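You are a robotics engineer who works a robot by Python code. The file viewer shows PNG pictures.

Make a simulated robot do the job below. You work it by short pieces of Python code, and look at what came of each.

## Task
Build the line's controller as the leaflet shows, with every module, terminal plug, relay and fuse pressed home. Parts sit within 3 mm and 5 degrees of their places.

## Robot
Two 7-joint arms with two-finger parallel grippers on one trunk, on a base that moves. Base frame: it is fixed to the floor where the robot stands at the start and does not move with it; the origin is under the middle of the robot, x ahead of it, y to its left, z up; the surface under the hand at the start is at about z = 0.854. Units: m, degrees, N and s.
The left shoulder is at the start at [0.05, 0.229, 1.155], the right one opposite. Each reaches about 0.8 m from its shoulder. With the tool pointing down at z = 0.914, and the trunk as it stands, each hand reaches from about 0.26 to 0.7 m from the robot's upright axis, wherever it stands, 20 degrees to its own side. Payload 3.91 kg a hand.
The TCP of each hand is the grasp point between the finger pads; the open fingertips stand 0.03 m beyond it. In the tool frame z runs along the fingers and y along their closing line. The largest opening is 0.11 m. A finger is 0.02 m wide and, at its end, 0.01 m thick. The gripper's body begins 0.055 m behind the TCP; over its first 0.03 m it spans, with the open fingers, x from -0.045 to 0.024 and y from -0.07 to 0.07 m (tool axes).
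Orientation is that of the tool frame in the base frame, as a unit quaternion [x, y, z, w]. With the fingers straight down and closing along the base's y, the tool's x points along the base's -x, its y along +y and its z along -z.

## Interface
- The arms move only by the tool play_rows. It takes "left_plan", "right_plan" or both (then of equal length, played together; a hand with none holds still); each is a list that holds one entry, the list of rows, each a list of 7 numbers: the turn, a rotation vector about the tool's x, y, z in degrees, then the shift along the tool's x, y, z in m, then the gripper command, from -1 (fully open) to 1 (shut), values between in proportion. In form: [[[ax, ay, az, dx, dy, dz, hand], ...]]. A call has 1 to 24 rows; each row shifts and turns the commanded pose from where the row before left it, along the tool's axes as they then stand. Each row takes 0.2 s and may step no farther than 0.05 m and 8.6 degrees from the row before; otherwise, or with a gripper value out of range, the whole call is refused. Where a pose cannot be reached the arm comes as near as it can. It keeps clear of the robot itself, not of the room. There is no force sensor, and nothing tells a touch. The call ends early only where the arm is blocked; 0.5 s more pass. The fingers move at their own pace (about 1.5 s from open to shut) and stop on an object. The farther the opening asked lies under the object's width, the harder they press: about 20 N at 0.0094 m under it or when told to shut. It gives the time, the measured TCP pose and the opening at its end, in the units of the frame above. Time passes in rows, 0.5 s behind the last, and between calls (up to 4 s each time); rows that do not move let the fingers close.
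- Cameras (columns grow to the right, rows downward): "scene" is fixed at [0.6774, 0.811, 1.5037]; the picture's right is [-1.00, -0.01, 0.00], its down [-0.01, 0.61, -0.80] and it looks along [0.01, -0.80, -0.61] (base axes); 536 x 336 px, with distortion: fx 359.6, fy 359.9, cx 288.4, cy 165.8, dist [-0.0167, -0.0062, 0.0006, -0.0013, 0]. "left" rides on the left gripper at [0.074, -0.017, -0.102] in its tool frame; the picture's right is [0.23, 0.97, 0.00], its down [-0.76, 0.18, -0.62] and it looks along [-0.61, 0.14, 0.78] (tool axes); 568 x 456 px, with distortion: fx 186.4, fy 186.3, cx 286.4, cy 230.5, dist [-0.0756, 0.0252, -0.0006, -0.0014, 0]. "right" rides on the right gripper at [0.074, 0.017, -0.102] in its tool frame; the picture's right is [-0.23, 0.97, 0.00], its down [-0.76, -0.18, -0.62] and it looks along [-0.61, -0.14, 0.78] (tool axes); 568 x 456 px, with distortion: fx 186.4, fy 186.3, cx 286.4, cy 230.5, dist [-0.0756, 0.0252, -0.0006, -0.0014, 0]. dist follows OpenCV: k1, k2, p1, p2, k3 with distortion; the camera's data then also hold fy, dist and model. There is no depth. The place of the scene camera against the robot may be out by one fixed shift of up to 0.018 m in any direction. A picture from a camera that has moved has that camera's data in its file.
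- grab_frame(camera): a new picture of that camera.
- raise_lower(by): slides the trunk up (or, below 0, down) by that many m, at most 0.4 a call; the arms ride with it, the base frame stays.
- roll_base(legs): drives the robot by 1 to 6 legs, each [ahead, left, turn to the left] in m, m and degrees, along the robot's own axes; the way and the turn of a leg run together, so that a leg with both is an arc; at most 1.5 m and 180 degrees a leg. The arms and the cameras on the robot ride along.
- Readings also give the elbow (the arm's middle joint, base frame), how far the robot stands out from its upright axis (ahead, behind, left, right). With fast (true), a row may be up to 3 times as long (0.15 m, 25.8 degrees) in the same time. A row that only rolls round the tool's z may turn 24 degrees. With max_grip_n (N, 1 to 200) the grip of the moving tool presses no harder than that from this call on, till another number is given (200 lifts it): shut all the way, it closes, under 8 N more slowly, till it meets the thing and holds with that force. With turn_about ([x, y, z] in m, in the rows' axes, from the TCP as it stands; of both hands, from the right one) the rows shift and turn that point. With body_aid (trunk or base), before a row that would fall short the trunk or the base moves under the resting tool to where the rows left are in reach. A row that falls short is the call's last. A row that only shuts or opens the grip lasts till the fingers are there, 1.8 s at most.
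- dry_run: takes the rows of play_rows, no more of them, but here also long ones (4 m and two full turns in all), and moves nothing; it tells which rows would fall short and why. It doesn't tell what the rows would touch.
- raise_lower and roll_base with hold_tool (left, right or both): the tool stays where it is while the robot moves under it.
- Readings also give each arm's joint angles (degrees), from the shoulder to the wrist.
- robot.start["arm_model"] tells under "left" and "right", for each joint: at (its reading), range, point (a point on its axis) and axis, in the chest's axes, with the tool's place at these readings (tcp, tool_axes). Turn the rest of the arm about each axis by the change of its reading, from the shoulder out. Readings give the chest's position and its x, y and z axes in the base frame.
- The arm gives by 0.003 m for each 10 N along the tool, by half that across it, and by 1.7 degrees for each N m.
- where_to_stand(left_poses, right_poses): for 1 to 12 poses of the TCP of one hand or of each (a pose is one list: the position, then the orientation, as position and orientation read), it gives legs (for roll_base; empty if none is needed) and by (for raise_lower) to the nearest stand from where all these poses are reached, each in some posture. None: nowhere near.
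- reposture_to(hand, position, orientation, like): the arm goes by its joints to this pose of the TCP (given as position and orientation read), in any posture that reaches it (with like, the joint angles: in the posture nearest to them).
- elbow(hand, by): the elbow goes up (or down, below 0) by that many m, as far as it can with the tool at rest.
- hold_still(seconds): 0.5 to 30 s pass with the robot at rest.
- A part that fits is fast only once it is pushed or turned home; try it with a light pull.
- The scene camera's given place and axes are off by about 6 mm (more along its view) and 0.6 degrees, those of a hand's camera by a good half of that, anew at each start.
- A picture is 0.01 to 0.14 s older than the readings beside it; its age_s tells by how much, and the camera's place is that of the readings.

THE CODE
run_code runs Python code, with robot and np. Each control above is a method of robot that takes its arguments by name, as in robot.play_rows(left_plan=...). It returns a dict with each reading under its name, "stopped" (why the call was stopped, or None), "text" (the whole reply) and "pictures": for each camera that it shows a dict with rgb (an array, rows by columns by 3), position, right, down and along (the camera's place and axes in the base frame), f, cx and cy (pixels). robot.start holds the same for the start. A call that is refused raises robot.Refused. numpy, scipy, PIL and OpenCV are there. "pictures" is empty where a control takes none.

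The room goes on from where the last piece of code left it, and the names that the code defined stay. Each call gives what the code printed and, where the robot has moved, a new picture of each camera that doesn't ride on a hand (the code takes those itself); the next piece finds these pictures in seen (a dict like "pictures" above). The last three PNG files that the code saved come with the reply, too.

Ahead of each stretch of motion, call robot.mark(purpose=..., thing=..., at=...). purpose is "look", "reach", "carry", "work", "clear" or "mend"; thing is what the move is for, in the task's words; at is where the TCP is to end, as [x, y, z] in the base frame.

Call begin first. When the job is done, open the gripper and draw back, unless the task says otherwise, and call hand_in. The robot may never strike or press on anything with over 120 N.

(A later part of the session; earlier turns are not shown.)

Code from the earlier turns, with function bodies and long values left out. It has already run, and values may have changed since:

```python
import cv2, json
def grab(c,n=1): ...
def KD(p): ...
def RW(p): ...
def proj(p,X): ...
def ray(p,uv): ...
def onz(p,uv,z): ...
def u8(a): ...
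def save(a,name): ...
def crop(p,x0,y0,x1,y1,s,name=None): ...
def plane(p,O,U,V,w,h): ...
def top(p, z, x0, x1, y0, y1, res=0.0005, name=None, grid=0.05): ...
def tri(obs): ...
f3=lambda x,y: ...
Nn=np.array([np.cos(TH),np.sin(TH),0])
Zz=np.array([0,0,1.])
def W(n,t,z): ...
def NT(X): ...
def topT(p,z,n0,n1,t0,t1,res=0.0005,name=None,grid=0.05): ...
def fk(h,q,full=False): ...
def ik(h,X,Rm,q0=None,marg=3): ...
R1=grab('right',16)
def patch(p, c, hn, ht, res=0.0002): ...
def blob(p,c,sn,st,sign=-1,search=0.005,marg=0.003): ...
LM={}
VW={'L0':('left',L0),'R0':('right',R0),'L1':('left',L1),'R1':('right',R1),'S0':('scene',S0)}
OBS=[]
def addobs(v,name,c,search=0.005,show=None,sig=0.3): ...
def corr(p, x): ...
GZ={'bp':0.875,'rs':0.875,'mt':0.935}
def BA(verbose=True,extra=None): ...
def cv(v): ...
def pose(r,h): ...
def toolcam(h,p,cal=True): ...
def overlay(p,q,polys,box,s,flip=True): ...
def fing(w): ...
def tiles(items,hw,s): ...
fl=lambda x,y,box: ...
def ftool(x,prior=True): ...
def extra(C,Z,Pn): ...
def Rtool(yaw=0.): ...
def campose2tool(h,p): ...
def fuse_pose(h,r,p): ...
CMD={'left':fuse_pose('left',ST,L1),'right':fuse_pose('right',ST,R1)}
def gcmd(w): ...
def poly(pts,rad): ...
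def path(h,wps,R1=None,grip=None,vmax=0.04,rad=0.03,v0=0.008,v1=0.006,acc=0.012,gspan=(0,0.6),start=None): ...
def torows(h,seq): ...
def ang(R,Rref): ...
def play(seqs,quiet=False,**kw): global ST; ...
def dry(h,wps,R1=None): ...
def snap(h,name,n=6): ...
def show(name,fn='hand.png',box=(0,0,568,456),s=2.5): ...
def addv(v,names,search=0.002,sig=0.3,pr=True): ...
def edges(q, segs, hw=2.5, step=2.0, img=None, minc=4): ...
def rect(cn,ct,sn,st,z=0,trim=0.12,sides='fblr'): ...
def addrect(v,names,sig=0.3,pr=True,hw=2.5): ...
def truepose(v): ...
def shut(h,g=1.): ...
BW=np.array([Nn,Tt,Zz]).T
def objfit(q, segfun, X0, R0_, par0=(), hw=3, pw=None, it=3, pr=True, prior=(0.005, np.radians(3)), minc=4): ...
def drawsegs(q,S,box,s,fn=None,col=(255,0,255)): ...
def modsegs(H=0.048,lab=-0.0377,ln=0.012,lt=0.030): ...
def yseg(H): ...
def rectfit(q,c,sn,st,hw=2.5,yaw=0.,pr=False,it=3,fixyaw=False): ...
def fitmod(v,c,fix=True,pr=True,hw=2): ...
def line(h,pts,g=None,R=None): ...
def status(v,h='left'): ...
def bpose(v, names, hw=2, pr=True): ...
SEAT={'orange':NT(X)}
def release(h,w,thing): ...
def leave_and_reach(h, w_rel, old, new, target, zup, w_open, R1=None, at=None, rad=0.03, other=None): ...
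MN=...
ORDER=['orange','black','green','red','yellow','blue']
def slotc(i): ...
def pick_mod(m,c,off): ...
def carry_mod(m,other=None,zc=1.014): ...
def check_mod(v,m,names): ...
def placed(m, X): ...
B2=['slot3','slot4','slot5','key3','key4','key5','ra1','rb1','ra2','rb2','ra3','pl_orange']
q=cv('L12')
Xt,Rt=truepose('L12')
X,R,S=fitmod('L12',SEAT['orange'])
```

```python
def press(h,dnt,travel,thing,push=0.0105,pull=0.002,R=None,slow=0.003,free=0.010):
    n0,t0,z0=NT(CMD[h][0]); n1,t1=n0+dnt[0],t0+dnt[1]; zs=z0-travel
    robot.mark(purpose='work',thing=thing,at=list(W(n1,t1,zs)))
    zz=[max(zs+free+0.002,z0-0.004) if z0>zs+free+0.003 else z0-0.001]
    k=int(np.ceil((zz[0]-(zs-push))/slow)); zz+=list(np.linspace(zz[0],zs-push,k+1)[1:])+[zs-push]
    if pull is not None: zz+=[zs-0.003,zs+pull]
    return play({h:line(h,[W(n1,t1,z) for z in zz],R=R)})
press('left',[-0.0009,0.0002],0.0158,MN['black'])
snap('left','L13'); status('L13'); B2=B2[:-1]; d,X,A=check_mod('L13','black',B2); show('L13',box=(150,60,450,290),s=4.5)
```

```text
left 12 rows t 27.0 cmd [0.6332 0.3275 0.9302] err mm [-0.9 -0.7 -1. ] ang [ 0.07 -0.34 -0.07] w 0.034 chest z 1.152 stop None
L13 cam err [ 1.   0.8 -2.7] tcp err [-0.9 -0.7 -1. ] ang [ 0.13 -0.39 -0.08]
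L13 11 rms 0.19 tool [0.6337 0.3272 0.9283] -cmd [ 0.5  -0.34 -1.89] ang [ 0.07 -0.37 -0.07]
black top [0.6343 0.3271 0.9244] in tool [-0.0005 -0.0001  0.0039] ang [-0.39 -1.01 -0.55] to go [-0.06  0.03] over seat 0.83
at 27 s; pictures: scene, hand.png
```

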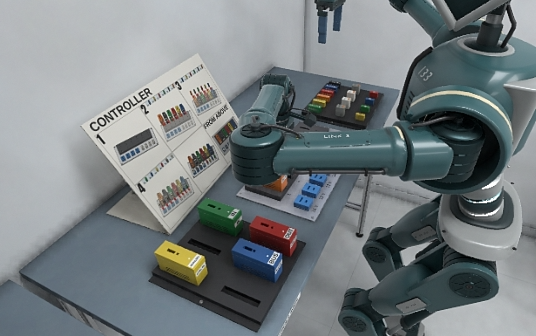

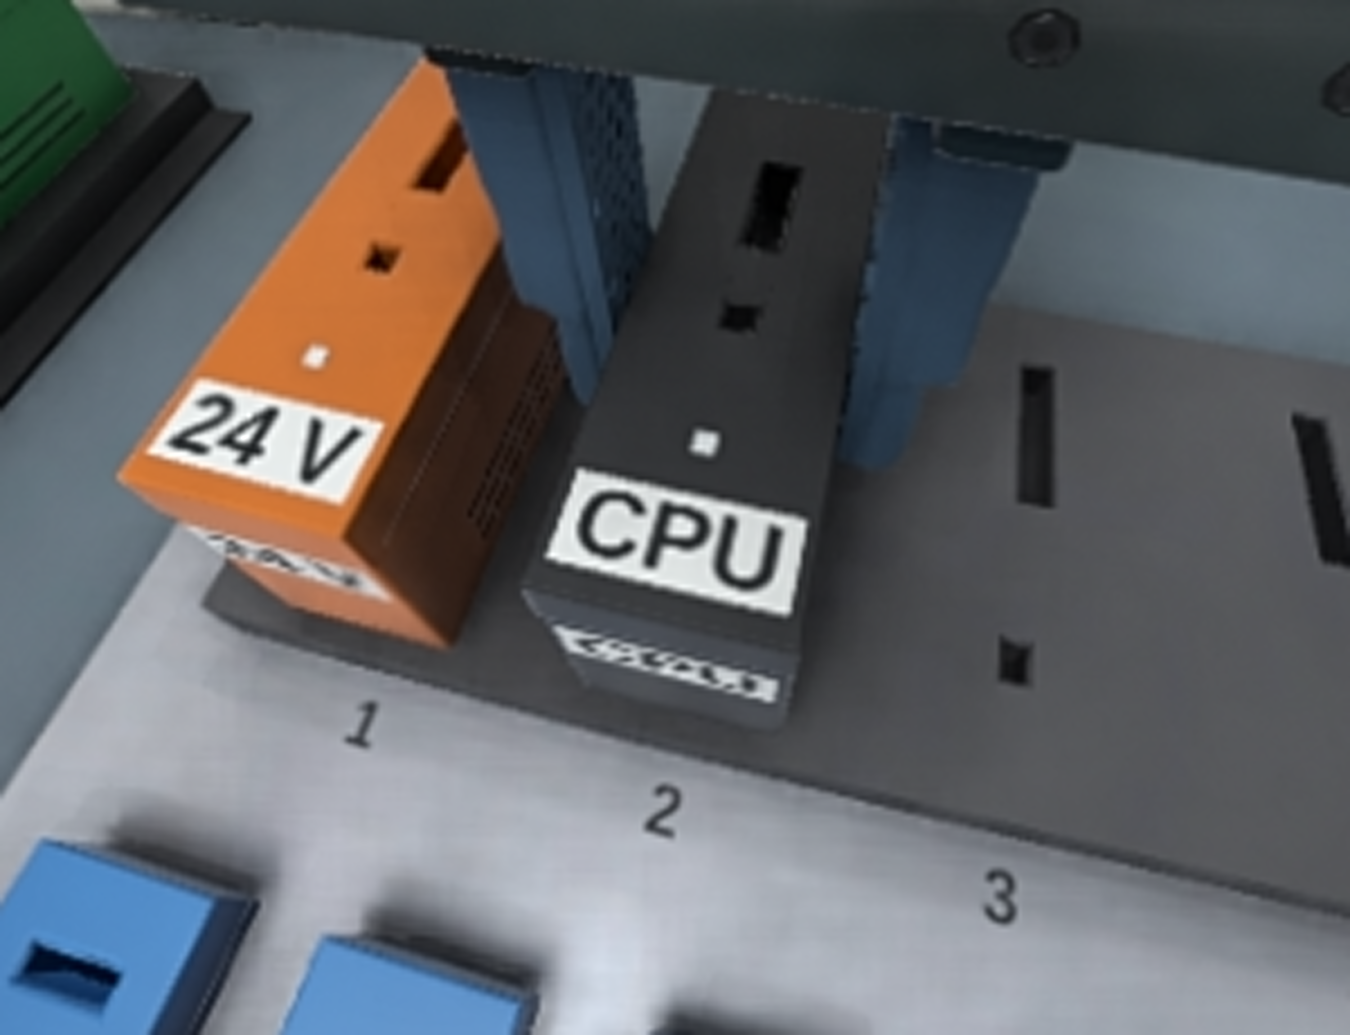

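```python
print('orange here',np.round(NT(fitmod('L13',[0.6344,0.385,0.9243])[0]),4))
SEAT['black']=X; 
def hover_mod(old,m,v,names,other=None):
    c=LM['ml_'+m]['c']+[0.0243,0,0]
    leave_and_reach('left',0.046,MN[old],MN[m],[c[0],c[1],0.972],0.982,0.056,at=[c[0],c[1],0.921],other=other)
    snap('left',v); show(v,s=2)
    Xt,Rt=bpose(v,names); X,R,S=fitmod(v,c,pr=False); off=NT(Xt-CMD['left'][0]); print(m,np.round(NT(X),4),np.round(NT(ang(R,BW)),2),'off',np.round(off*1e3,2))
    return NT(X),off
c,off=hover_mod('black','green','L14',['ms_green','ml_green','slot3','key3'])
```

```text
fit d [ 0.2  -0.16  0.29] deg [-0.29 -0.5  -0.43] par [] sd [0.11 0.25 0.33] [0.23 0.08 0.11] [] n [24 31 48 39 22 21 10 10 23 21 22] med [0.2, 0.0, -0.1, 0.0, -0.2, 0.0, -0.1, 0.2, 0.1, 0.0, 0.0]
orange here [0.6346 0.3848 0.9246]
left 10 rows t 30.1 cmd [0.6668 0.5551 0.972 ] err mm [-0.2 -0.1 -0.8] ang [ 0.09  0.14 -0.07] w 0.0556 chest z 1.1539 stop None
L14 2 rms 0.14 tool [0.6659 0.5549 0.9715] -cmd [-0.83 -0.25 -0.46] ang [-0.01  0.16 -0.12]
green [0.6668 0.5552 0.9171] [-0.61 -0.27 -0.28] off [-0.83 -0.25 -0.46]
at 30 s; pictures: scene, hand.png
```

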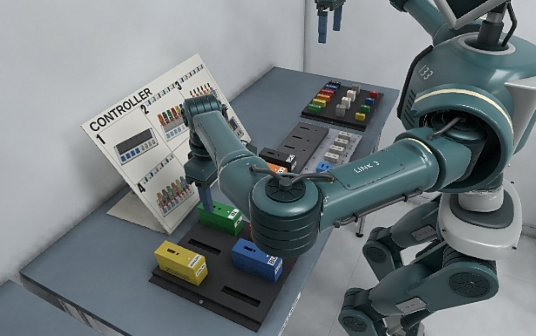

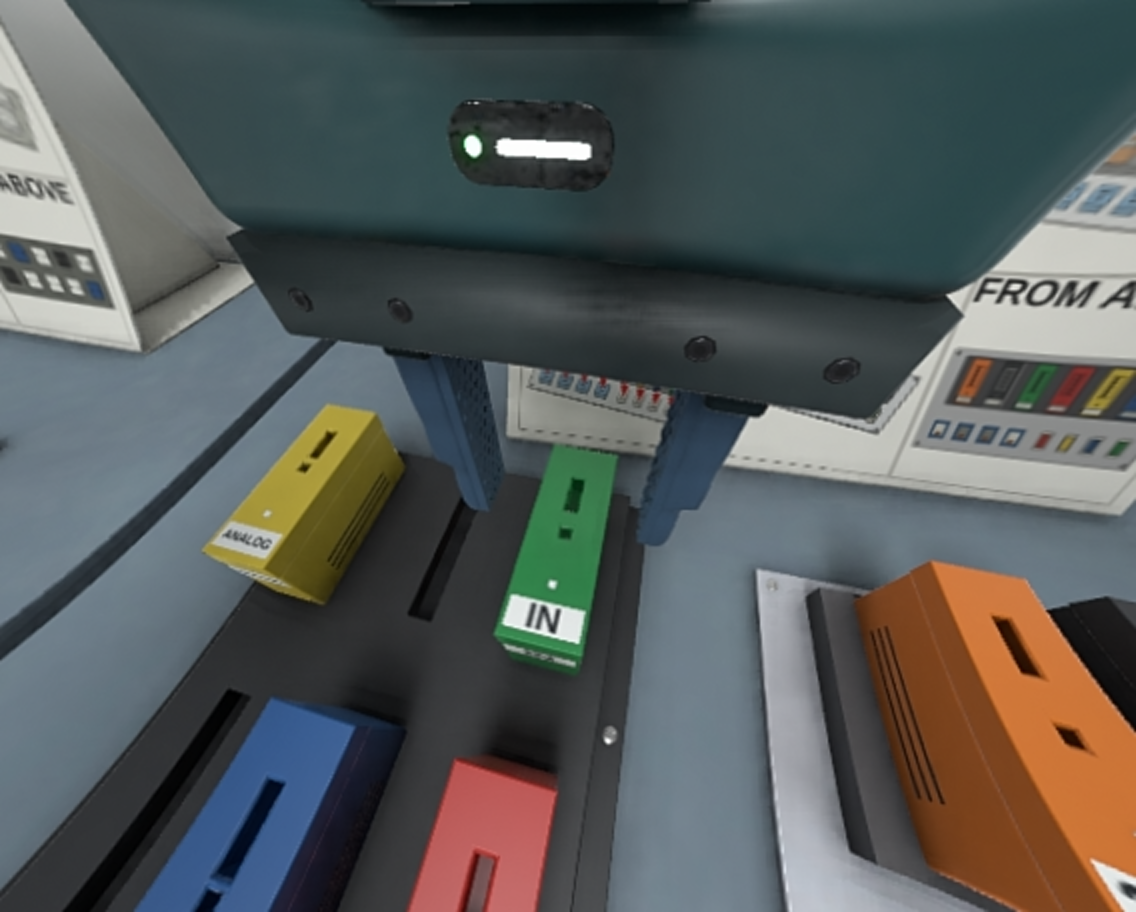

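```python
q=cv('L14'); a=plane(q,W(0.70,0.3851+0.017,0.93),-0.00012*Nn,-0.00012*Zz,1100,750); a=u8(a*1.5).copy()
r_=int((0.93-GZ['bp'])/0.00012); cv2.line(a,(0,r_),(100,r_),(255,0,255),1); cv2.line(a,(1000,r_),(1100,r_),(255,0,255),1); save(a,'t1.png'); print(NT(q['position']))
pick_mod('green',c,off*0.7); carry_mod('green')
snap('left','L15'); show('L15',s=2)
B3=['slot4','slot5','slot6','key4','key5','key6','ra2','rb2','ra3','rb3','ra4']
d,X,A=check_mod('L15','green',B3)
```

```text
[0.59318435 0.54012889 1.06835646]
left 5 rows t 31.7 cmd [0.6674 0.5553 0.9215] err mm [-0.9 -1.3 -0.5] ang [ 0.18  0.27 -0.07] w 0.0336 chest z 1.1539 stop None
left 15 rows t 35.1 cmd [0.6343 0.2696 0.944 ] err mm [-0.9 -0.9  0.4] ang [-0.05  0.22 -0.05] w 0.0336 chest z 1.1555 stop None
L15 11 rms 0.3 tool [0.6331 0.2688 0.944 ] -cmd [-1.21 -0.8  -0.03] ang [-0.07  0.17 -0.07]
green top [0.6327 0.2689 0.9397] in tool [0.0003 0.     0.0042] ang [-0.46 -0.31 -0.34] to go [1.36 0.38] over seat 16.19
at 35 s; pictures: scene, t1.png, hand.png
```

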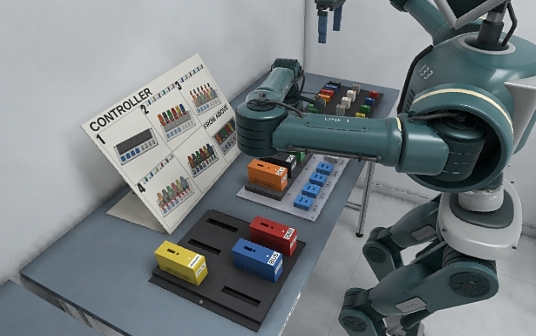

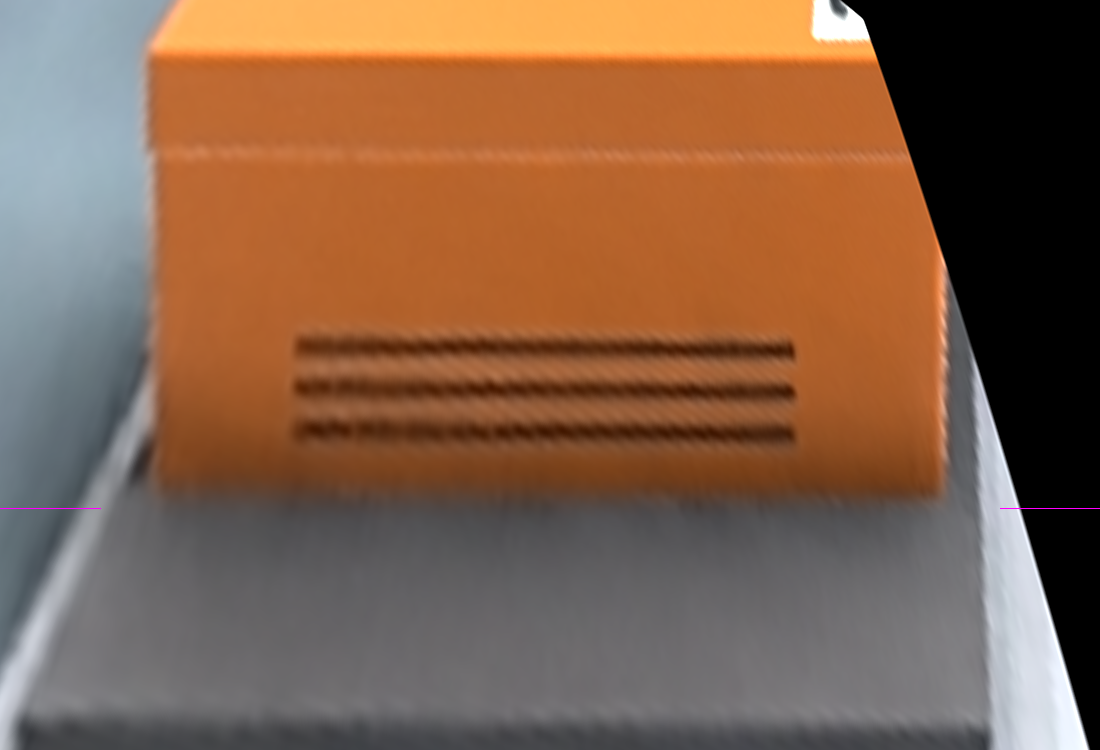

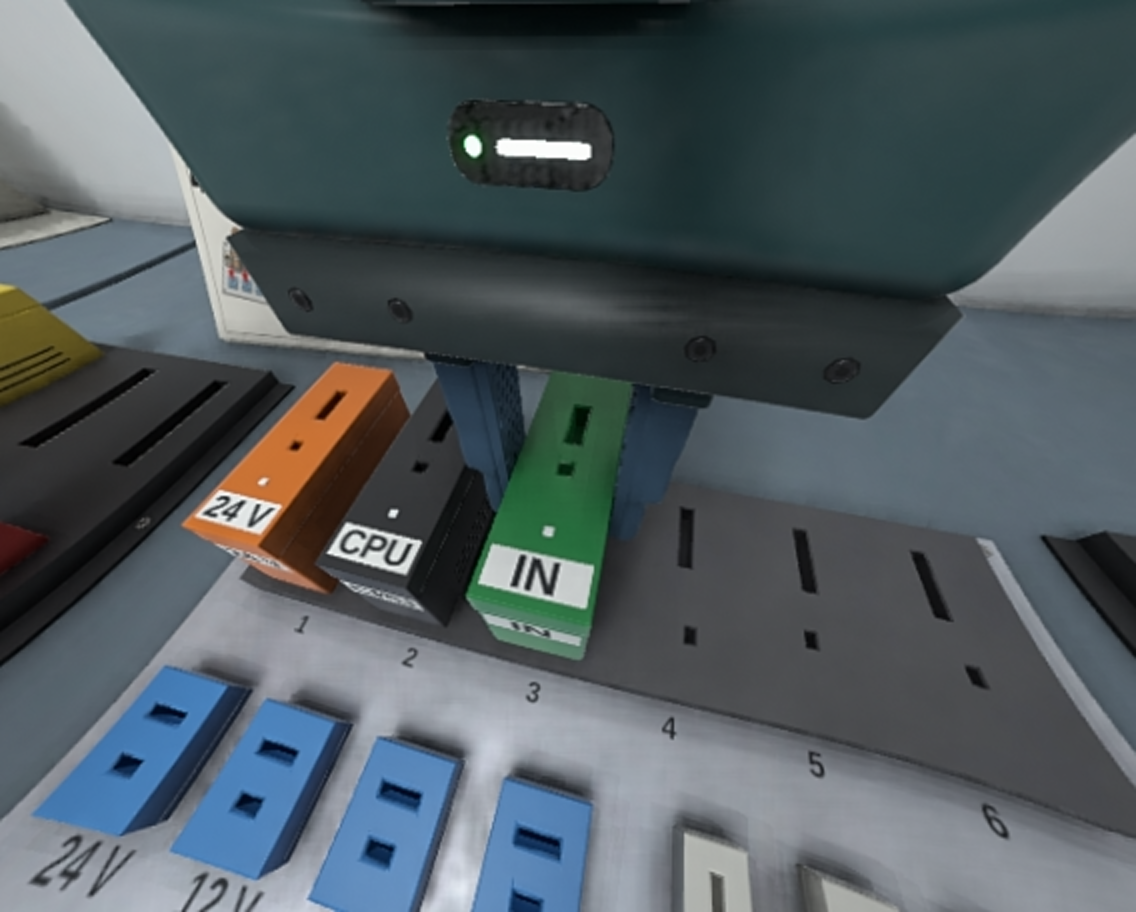

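```python
ZTOP=0.9243
press('left',[d[0]-0.0001,d[1]],X[2]-ZTOP+0.0001,MN['green'])
snap('left','L16'); status('L16'); d,X,A=check_mod('L16','green',B3); show('L16',box=(150,60,450,290),s=3.5)
print('black here',np.round(NT(fitmod('L16',[0.6343,0.3271,0.9243],pr=False)[0]),4))
```

```text
left 12 rows t 37.8 cmd [0.6355 0.27   0.9305] err mm [-0.2 -1.5 -1.6] ang [ 0.05 -0.22 -0.19] w 0.0336 chest z 1.155 stop None
L16 cam err [-1.7 -1.2 -3.3] tcp err [-0.2 -1.5 -1.6] ang [-0.   -0.07 -0.08]
L16 11 rms 0.43 tool [0.6347 0.2692 0.928 ] -cmd [-0.86 -0.8  -2.45] ang [ 0.03 -0.08 -0.1 ]
green top [0.6344 0.2692 0.924 ] in tool [ 0.0003 -0.      0.004 ] ang [-0.31 -0.48 -0.42] to go [-0.32  0.05] over seat 0.45
black here [0.6343 0.3272 0.9241]
at 38 s; pictures: scene, hand.png
```

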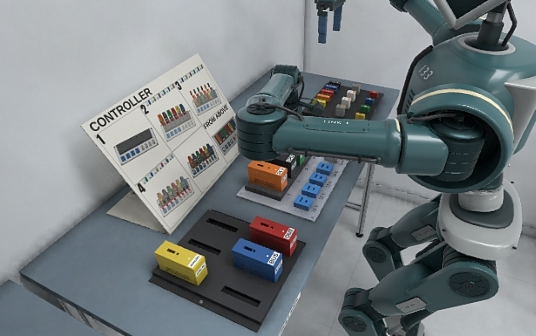

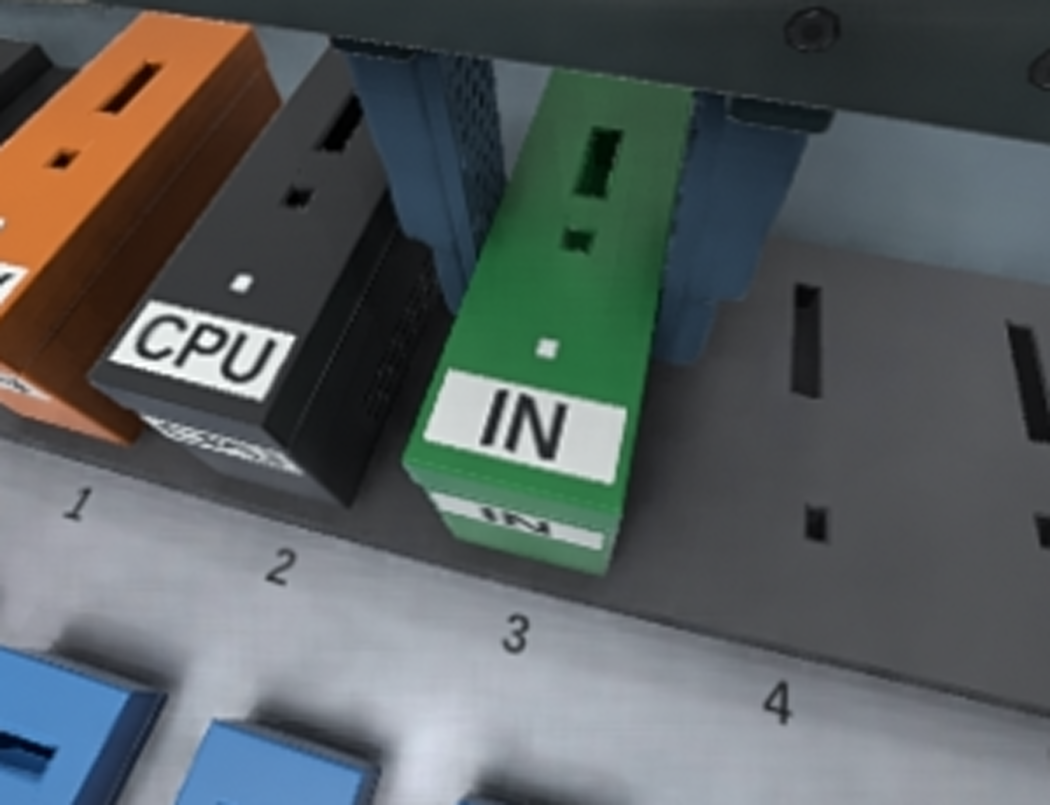

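```python
SEAT['green']=X
c,off=hover_mod('green','red','L17',['ms_red','ml_red','mb_red'])
assert abs(off).max()<0.003 and abs(c[2]-0.917)<0.002
pick_mod('red',c,off*0.7); carry_mod('red')
snap('left','L18'); show('L18','t1.png',s=2)
B4=['slot5','slot6','key5','key6','ra1','rb1','ra2','rb2','ra3','rb3','ra4','rb4']
d,X,A=check_mod('L18','red',B4)
print('green here',np.round(NT(fitmod('L18',[0.6344,0.2692,0.9243],pr=False)[0]),4))
```

```text
left 12 rows t 41.2 cmd [0.5319 0.5557 0.972 ] err mm [-1.  -1.1  0.5] ang [-0.18 -0.27 -0.19] w 0.0558 chest z 1.1579 stop None
L17 3 rms 0.16 tool [0.5316 0.5549 0.9718] -cmd [-0.33 -0.8  -0.23] ang [-0.32 -0.29 -0.09]
red [0.5321 0.5557 0.9169] [-0.42 -0.28 -0.19] off [-0.33 -0.8  -0.23]
left 5 rows t 43.1 cmd [0.5323 0.5562 0.9215] err mm [ 1.  -1.4 -1.1] ang [ 0.16 -0.2  -0.07] w 0.0335 chest z 1.1579 stop None
left 17 rows t 46.8 cmd [0.6342 0.2117 0.944 ] err mm [ 0.1 -1.1 -1.6] ang [ 0.05 -0.22 -0.07] w 0.0335 chest z 1.1566 stop None
L18 11 rms 0.28 tool [0.6335 0.2109 0.9434] -cmd [-0.69 -0.77 -0.6 ] ang [ 0.13 -0.09 -0.09]
red top [0.6333 0.211  0.9397] in tool [0.0002 0.     0.0037] ang [-0.43 -0.24 -0.37] to go [0.7  0.33] over seat 16.15
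green here [0.6343 0.2686 0.9245]
at 47 s; pictures: scene, hand.png, t1.png
```

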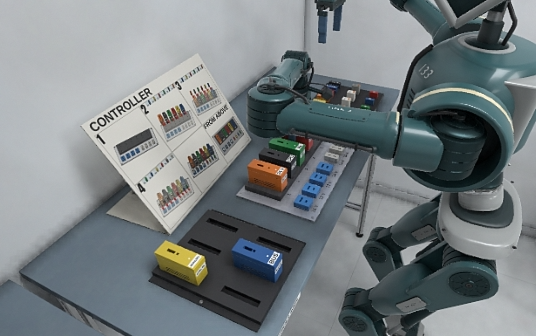

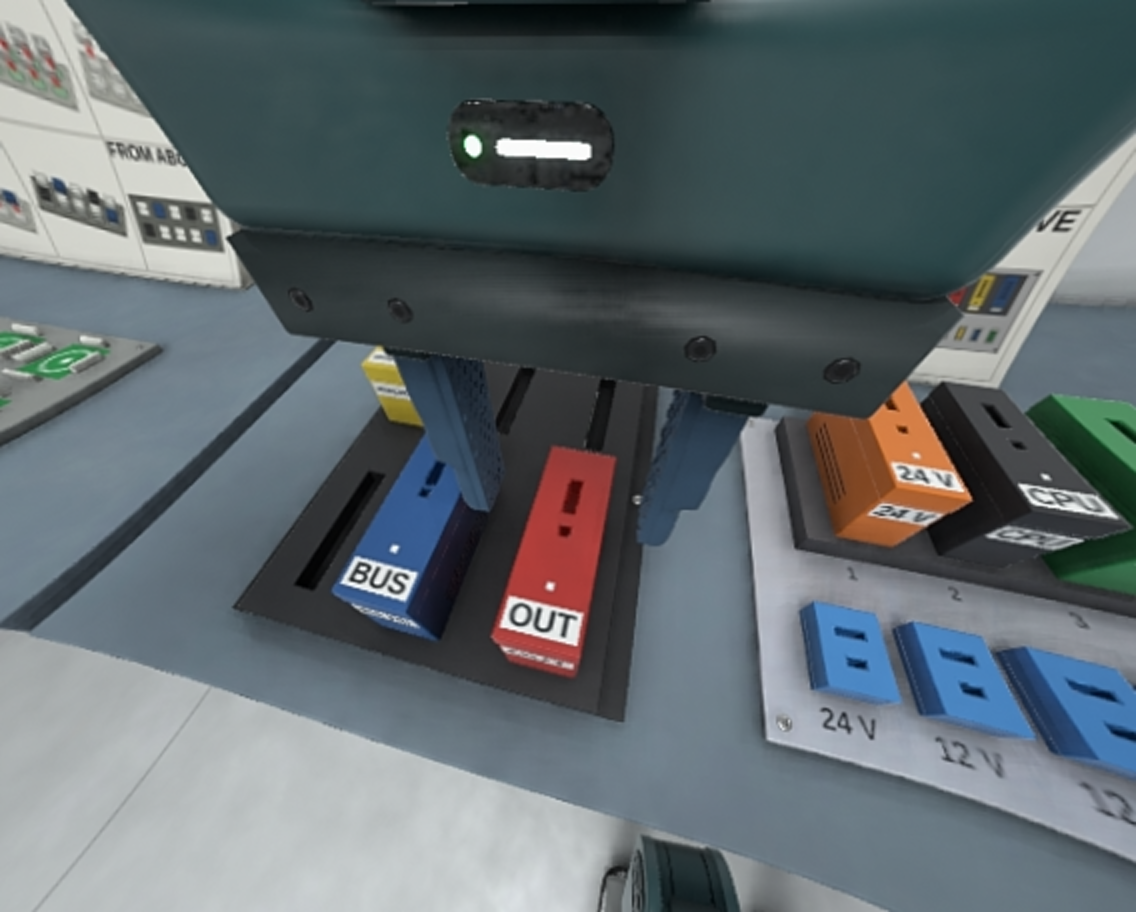

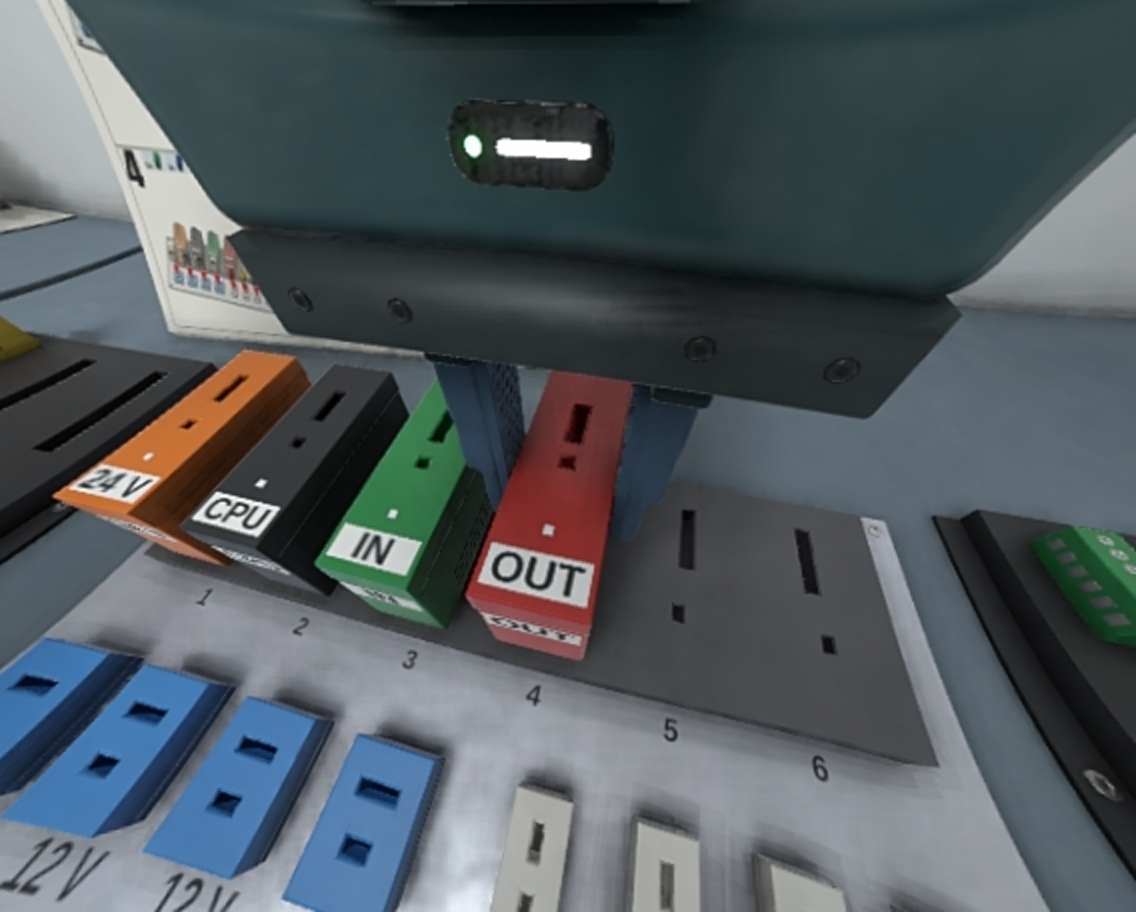

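```python
press('left',[d[0],d[1]+0.0002],X[2]-ZTOP+0.0001,MN['red'])
snap('left','L19'); status('L19'); d,X,A=check_mod('L19','red',B4); show('L19',box=(150,60,450,290),s=3.5)
print('green here',np.round(NT(fitmod('L19',[0.6344,0.2692,0.9243],pr=False)[0]),4))
```

```text
left 12 rows t 49.5 cmd [0.6349 0.2122 0.9305] err mm [-1.1 -1.3 -2.7] ang [ 0.05 -0.22 -0.07] w 0.0335 chest z 1.1562 stop None
L19 cam err [-0.7 -1.4 -3.4] tcp err [-1.1 -1.3 -2.7] ang [-0.08 -0.14 -0.03]
L19 10 rms 0.39 tool [0.6345 0.2112 0.9275] -cmd [-0.39 -1.   -3.01] ang [ 0.09 -0.16 -0.07]
red top [0.6343 0.2112 0.9239] in tool [ 0.0002 -0.      0.0036] ang [-0.33 -0.39 -0.41] to go [-0.33  0.09] over seat 0.4
green here [0.6343 0.2687 0.9246]
at 50 s; pictures: scene, hand.png
```

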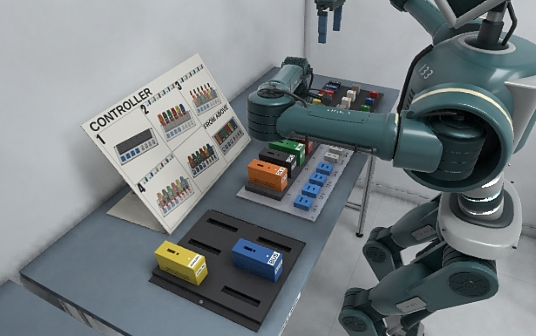

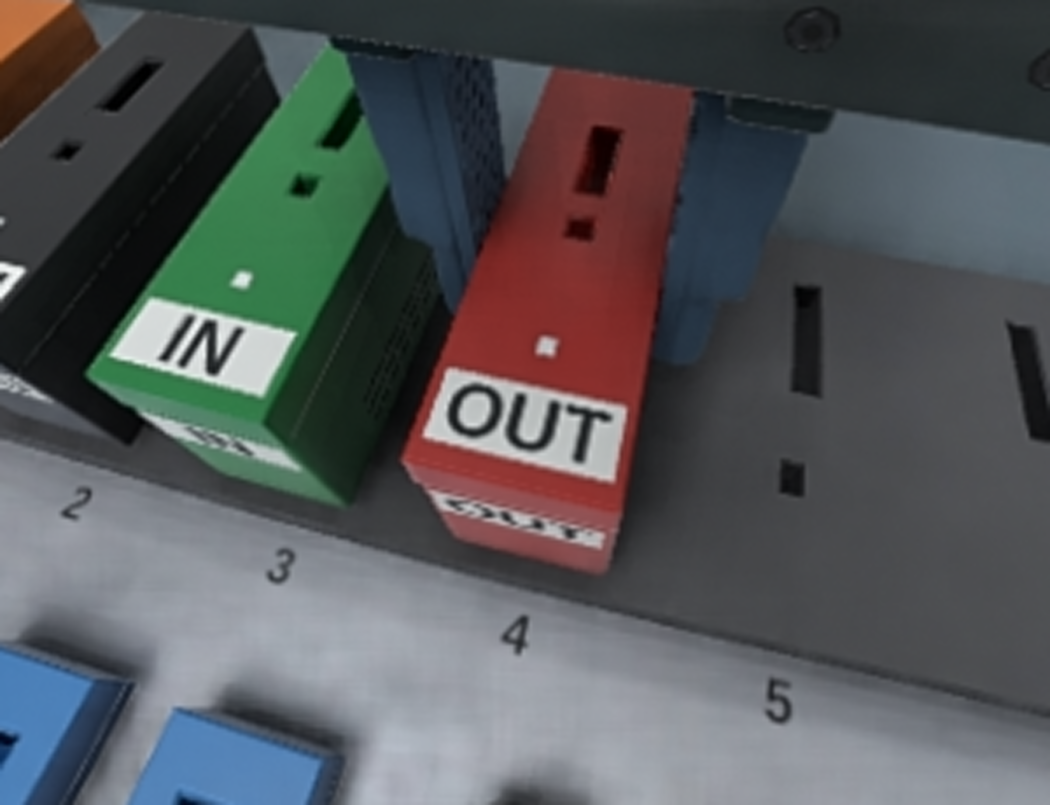

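```python
SEAT['red']=X
a=topT(cv('R0'),0.885,0.46,0.72,-0.3,0.02,0.0004,None,0.02); b=topT(cv('R1'),0.885,0.46,0.72,-0.3,0.02,0.0004,None,0.02); save(np.hstack([a,b]).astype(float)*1.3,'t1.png')
save(crop(R1,115,70,300,205,8)[::-1,::-1]*1.3,'t2.png')
save(crop(VW['L18'][1],0,110,110,220,9)[::-1,::-1]*1.3,'t3.png')
```

```text
at 50 s; pictures: t1.png, t2.png, t3.png
```

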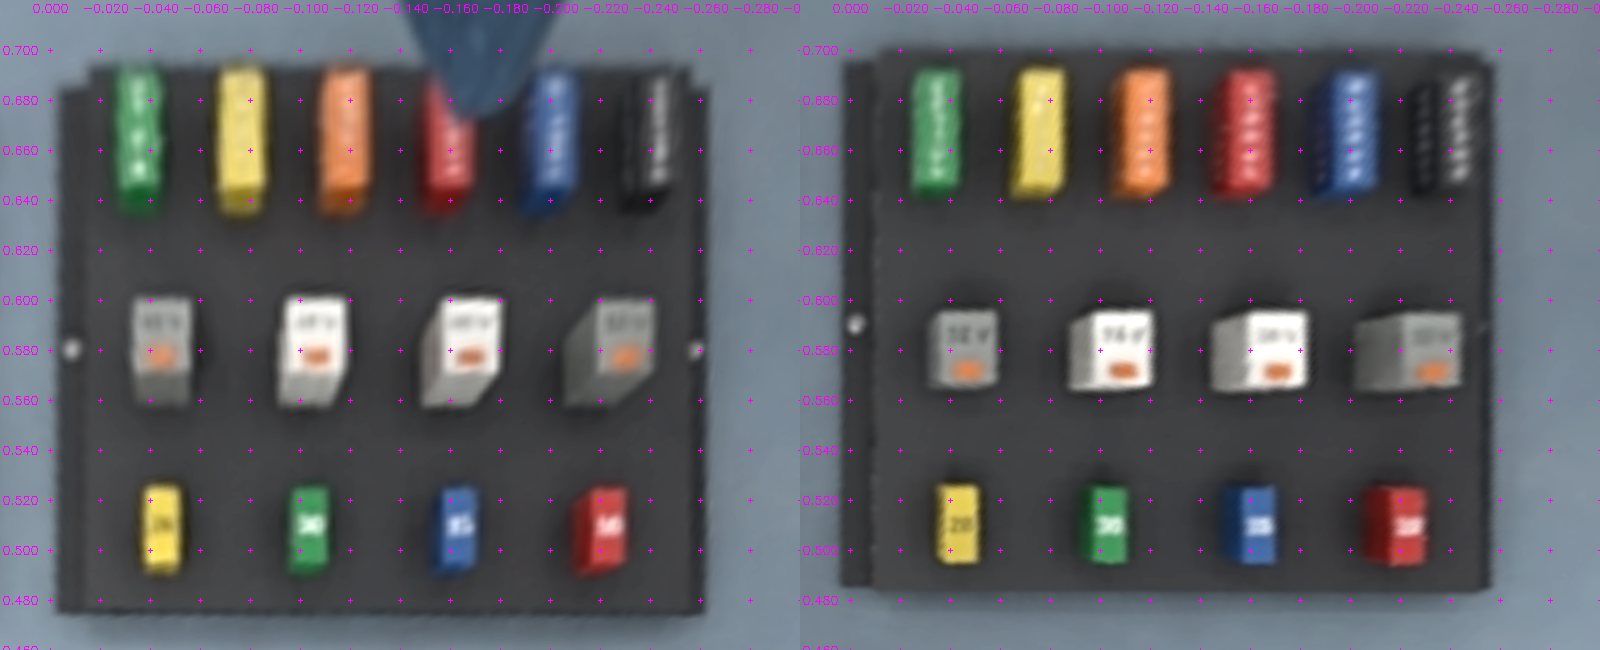

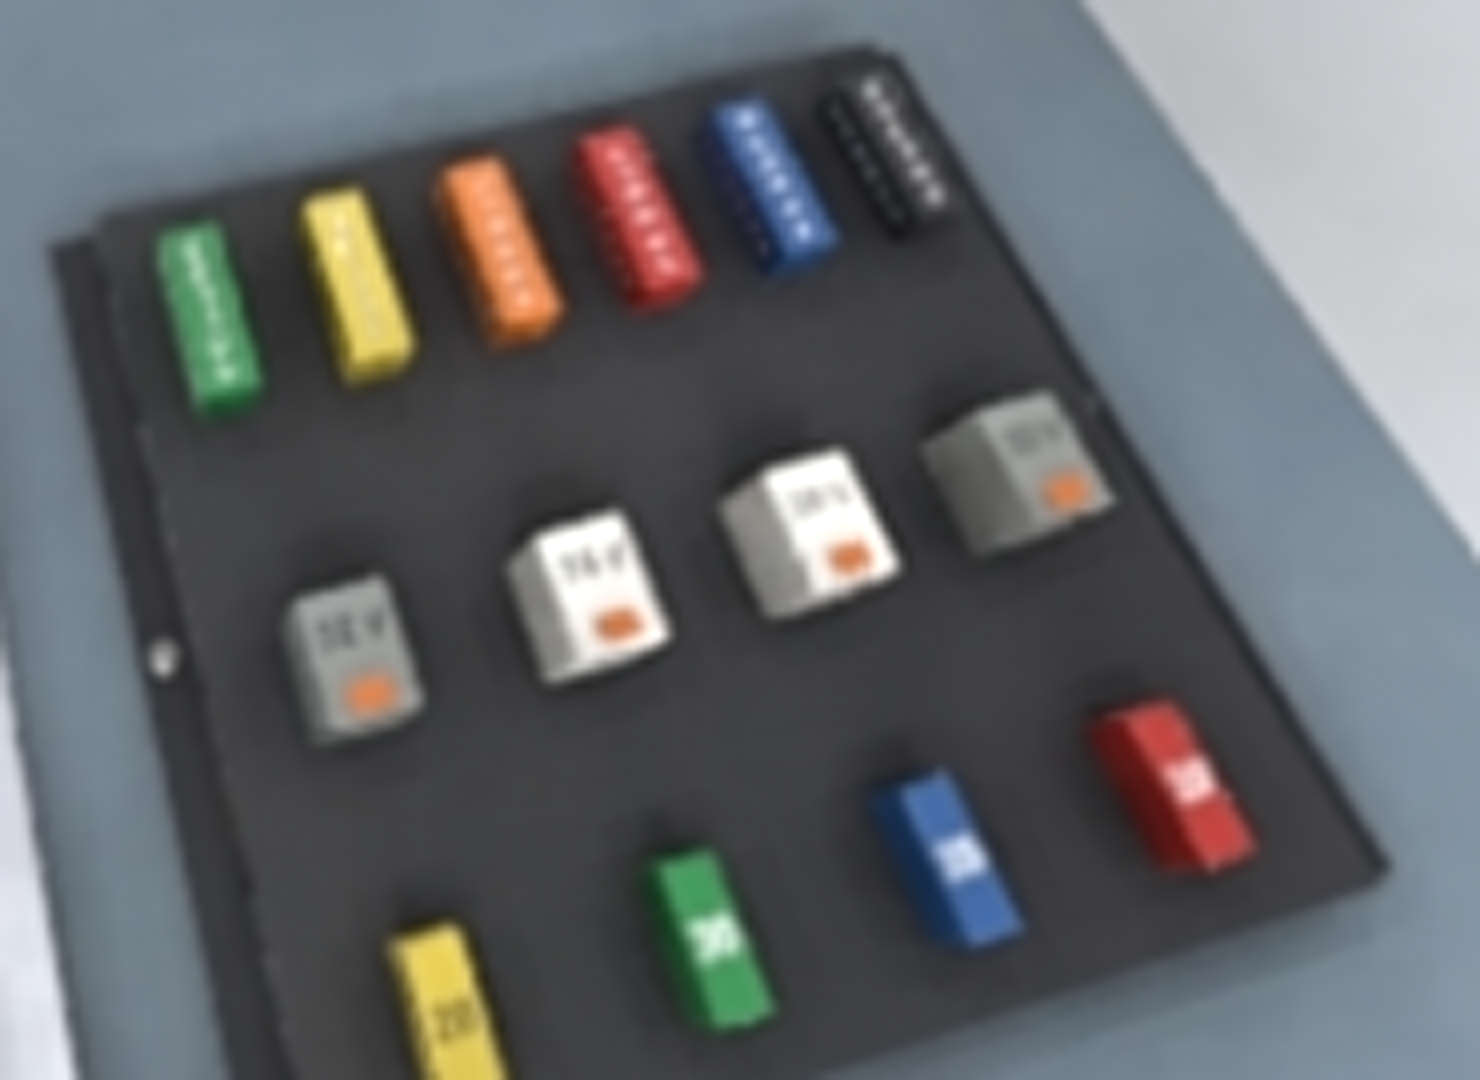

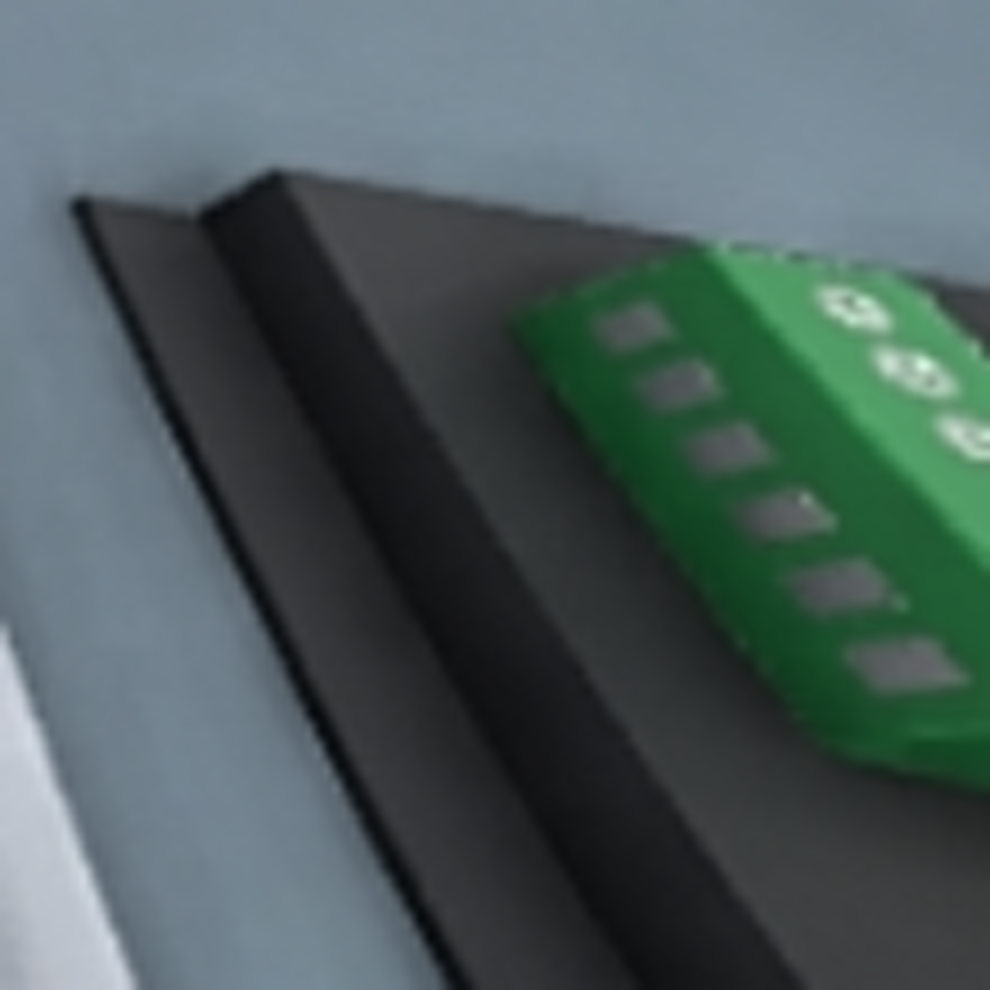

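```python
rs=path('right',[W(0.668,-0.119,1.04),W(0.668,-0.119,0.95)],Rtool(),gcmd(0.036),rad=0.08,vmax=0.03)
c,off=hover_mod('red','yellow','L20',['ms_yellow','ml_yellow','mb_yellow'],other={'right':rs})
snap('right','R2',8); show('R2','t2.png',s=2.5)
assert abs(off).max()<0.003 and abs(c[2]-0.917)<0.002
pick_mod('yellow',c,off*0.7); carry_mod('yellow')
snap('left','L21'); show('L21','t1.png',s=2)
B5=['slot6','key6','ra2','rb2','ra3','rb3','ra4','rb4']
d,X,A=check_mod('L21','yellow',B5)
print('red here',np.round(NT(fitmod('L21',[0.6343,0.2112,0.9243],pr=False)[0]),4))
```

```text
left 17 rows t 54.3 cmd [0.6672 0.6952 0.972 ] err mm [ 0.2 -1.2 -0.1] ang [ 0.05 -0.22 -0.07] w 0.056 chest z 1.1587 stop None
right 17 rows t 54.3 cmd [ 0.668 -0.119  0.95 ] err mm [ 0.5 -0.4  1.1] ang [ 0.14 -0.09  0.06] w 0.036 chest z 1.1587 stop None
L20 3 rms 0.13 tool [0.6669 0.6937 0.9708] -cmd [-0.3  -1.49 -1.22] ang [-0.03 -0.24 -0.2 ]
yellow [0.6674 0.6949 0.917 ] [-0.34 -0.33 -0.39] off [-0.3  -1.49 -1.22]
left 5 rows t 55.9 cmd [0.6676 0.6959 0.9215] err mm [-0.4 -1.8 -0.6] ang [ 0.05 -0.22 -0.19] w 0.034 chest z 1.1587 stop None
left 21 rows t 60.5 cmd [0.6339 0.1533 0.944 ] err mm [-0.2 -2.3 -0.4] ang [-0.14  0.09 -0.07] w 0.034 chest z 1.1553 stop None
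L21 6 rms 0.19 tool [0.6339 0.1516 0.9427] -cmd [ 0.05 -1.71 -1.34] ang [ 0.02  0.16 -0.02]
yellow top [0.6337 0.1517 0.939 ] in tool [0.0002 0.0001 0.0037] ang [-0.44  0.2  -0.26] to go [0.  1.2] over seat 15.46
red here [0.6343 0.2109 0.9242]
at 61 s; pictures: scene, hand.png, t2.png, t1.png
```

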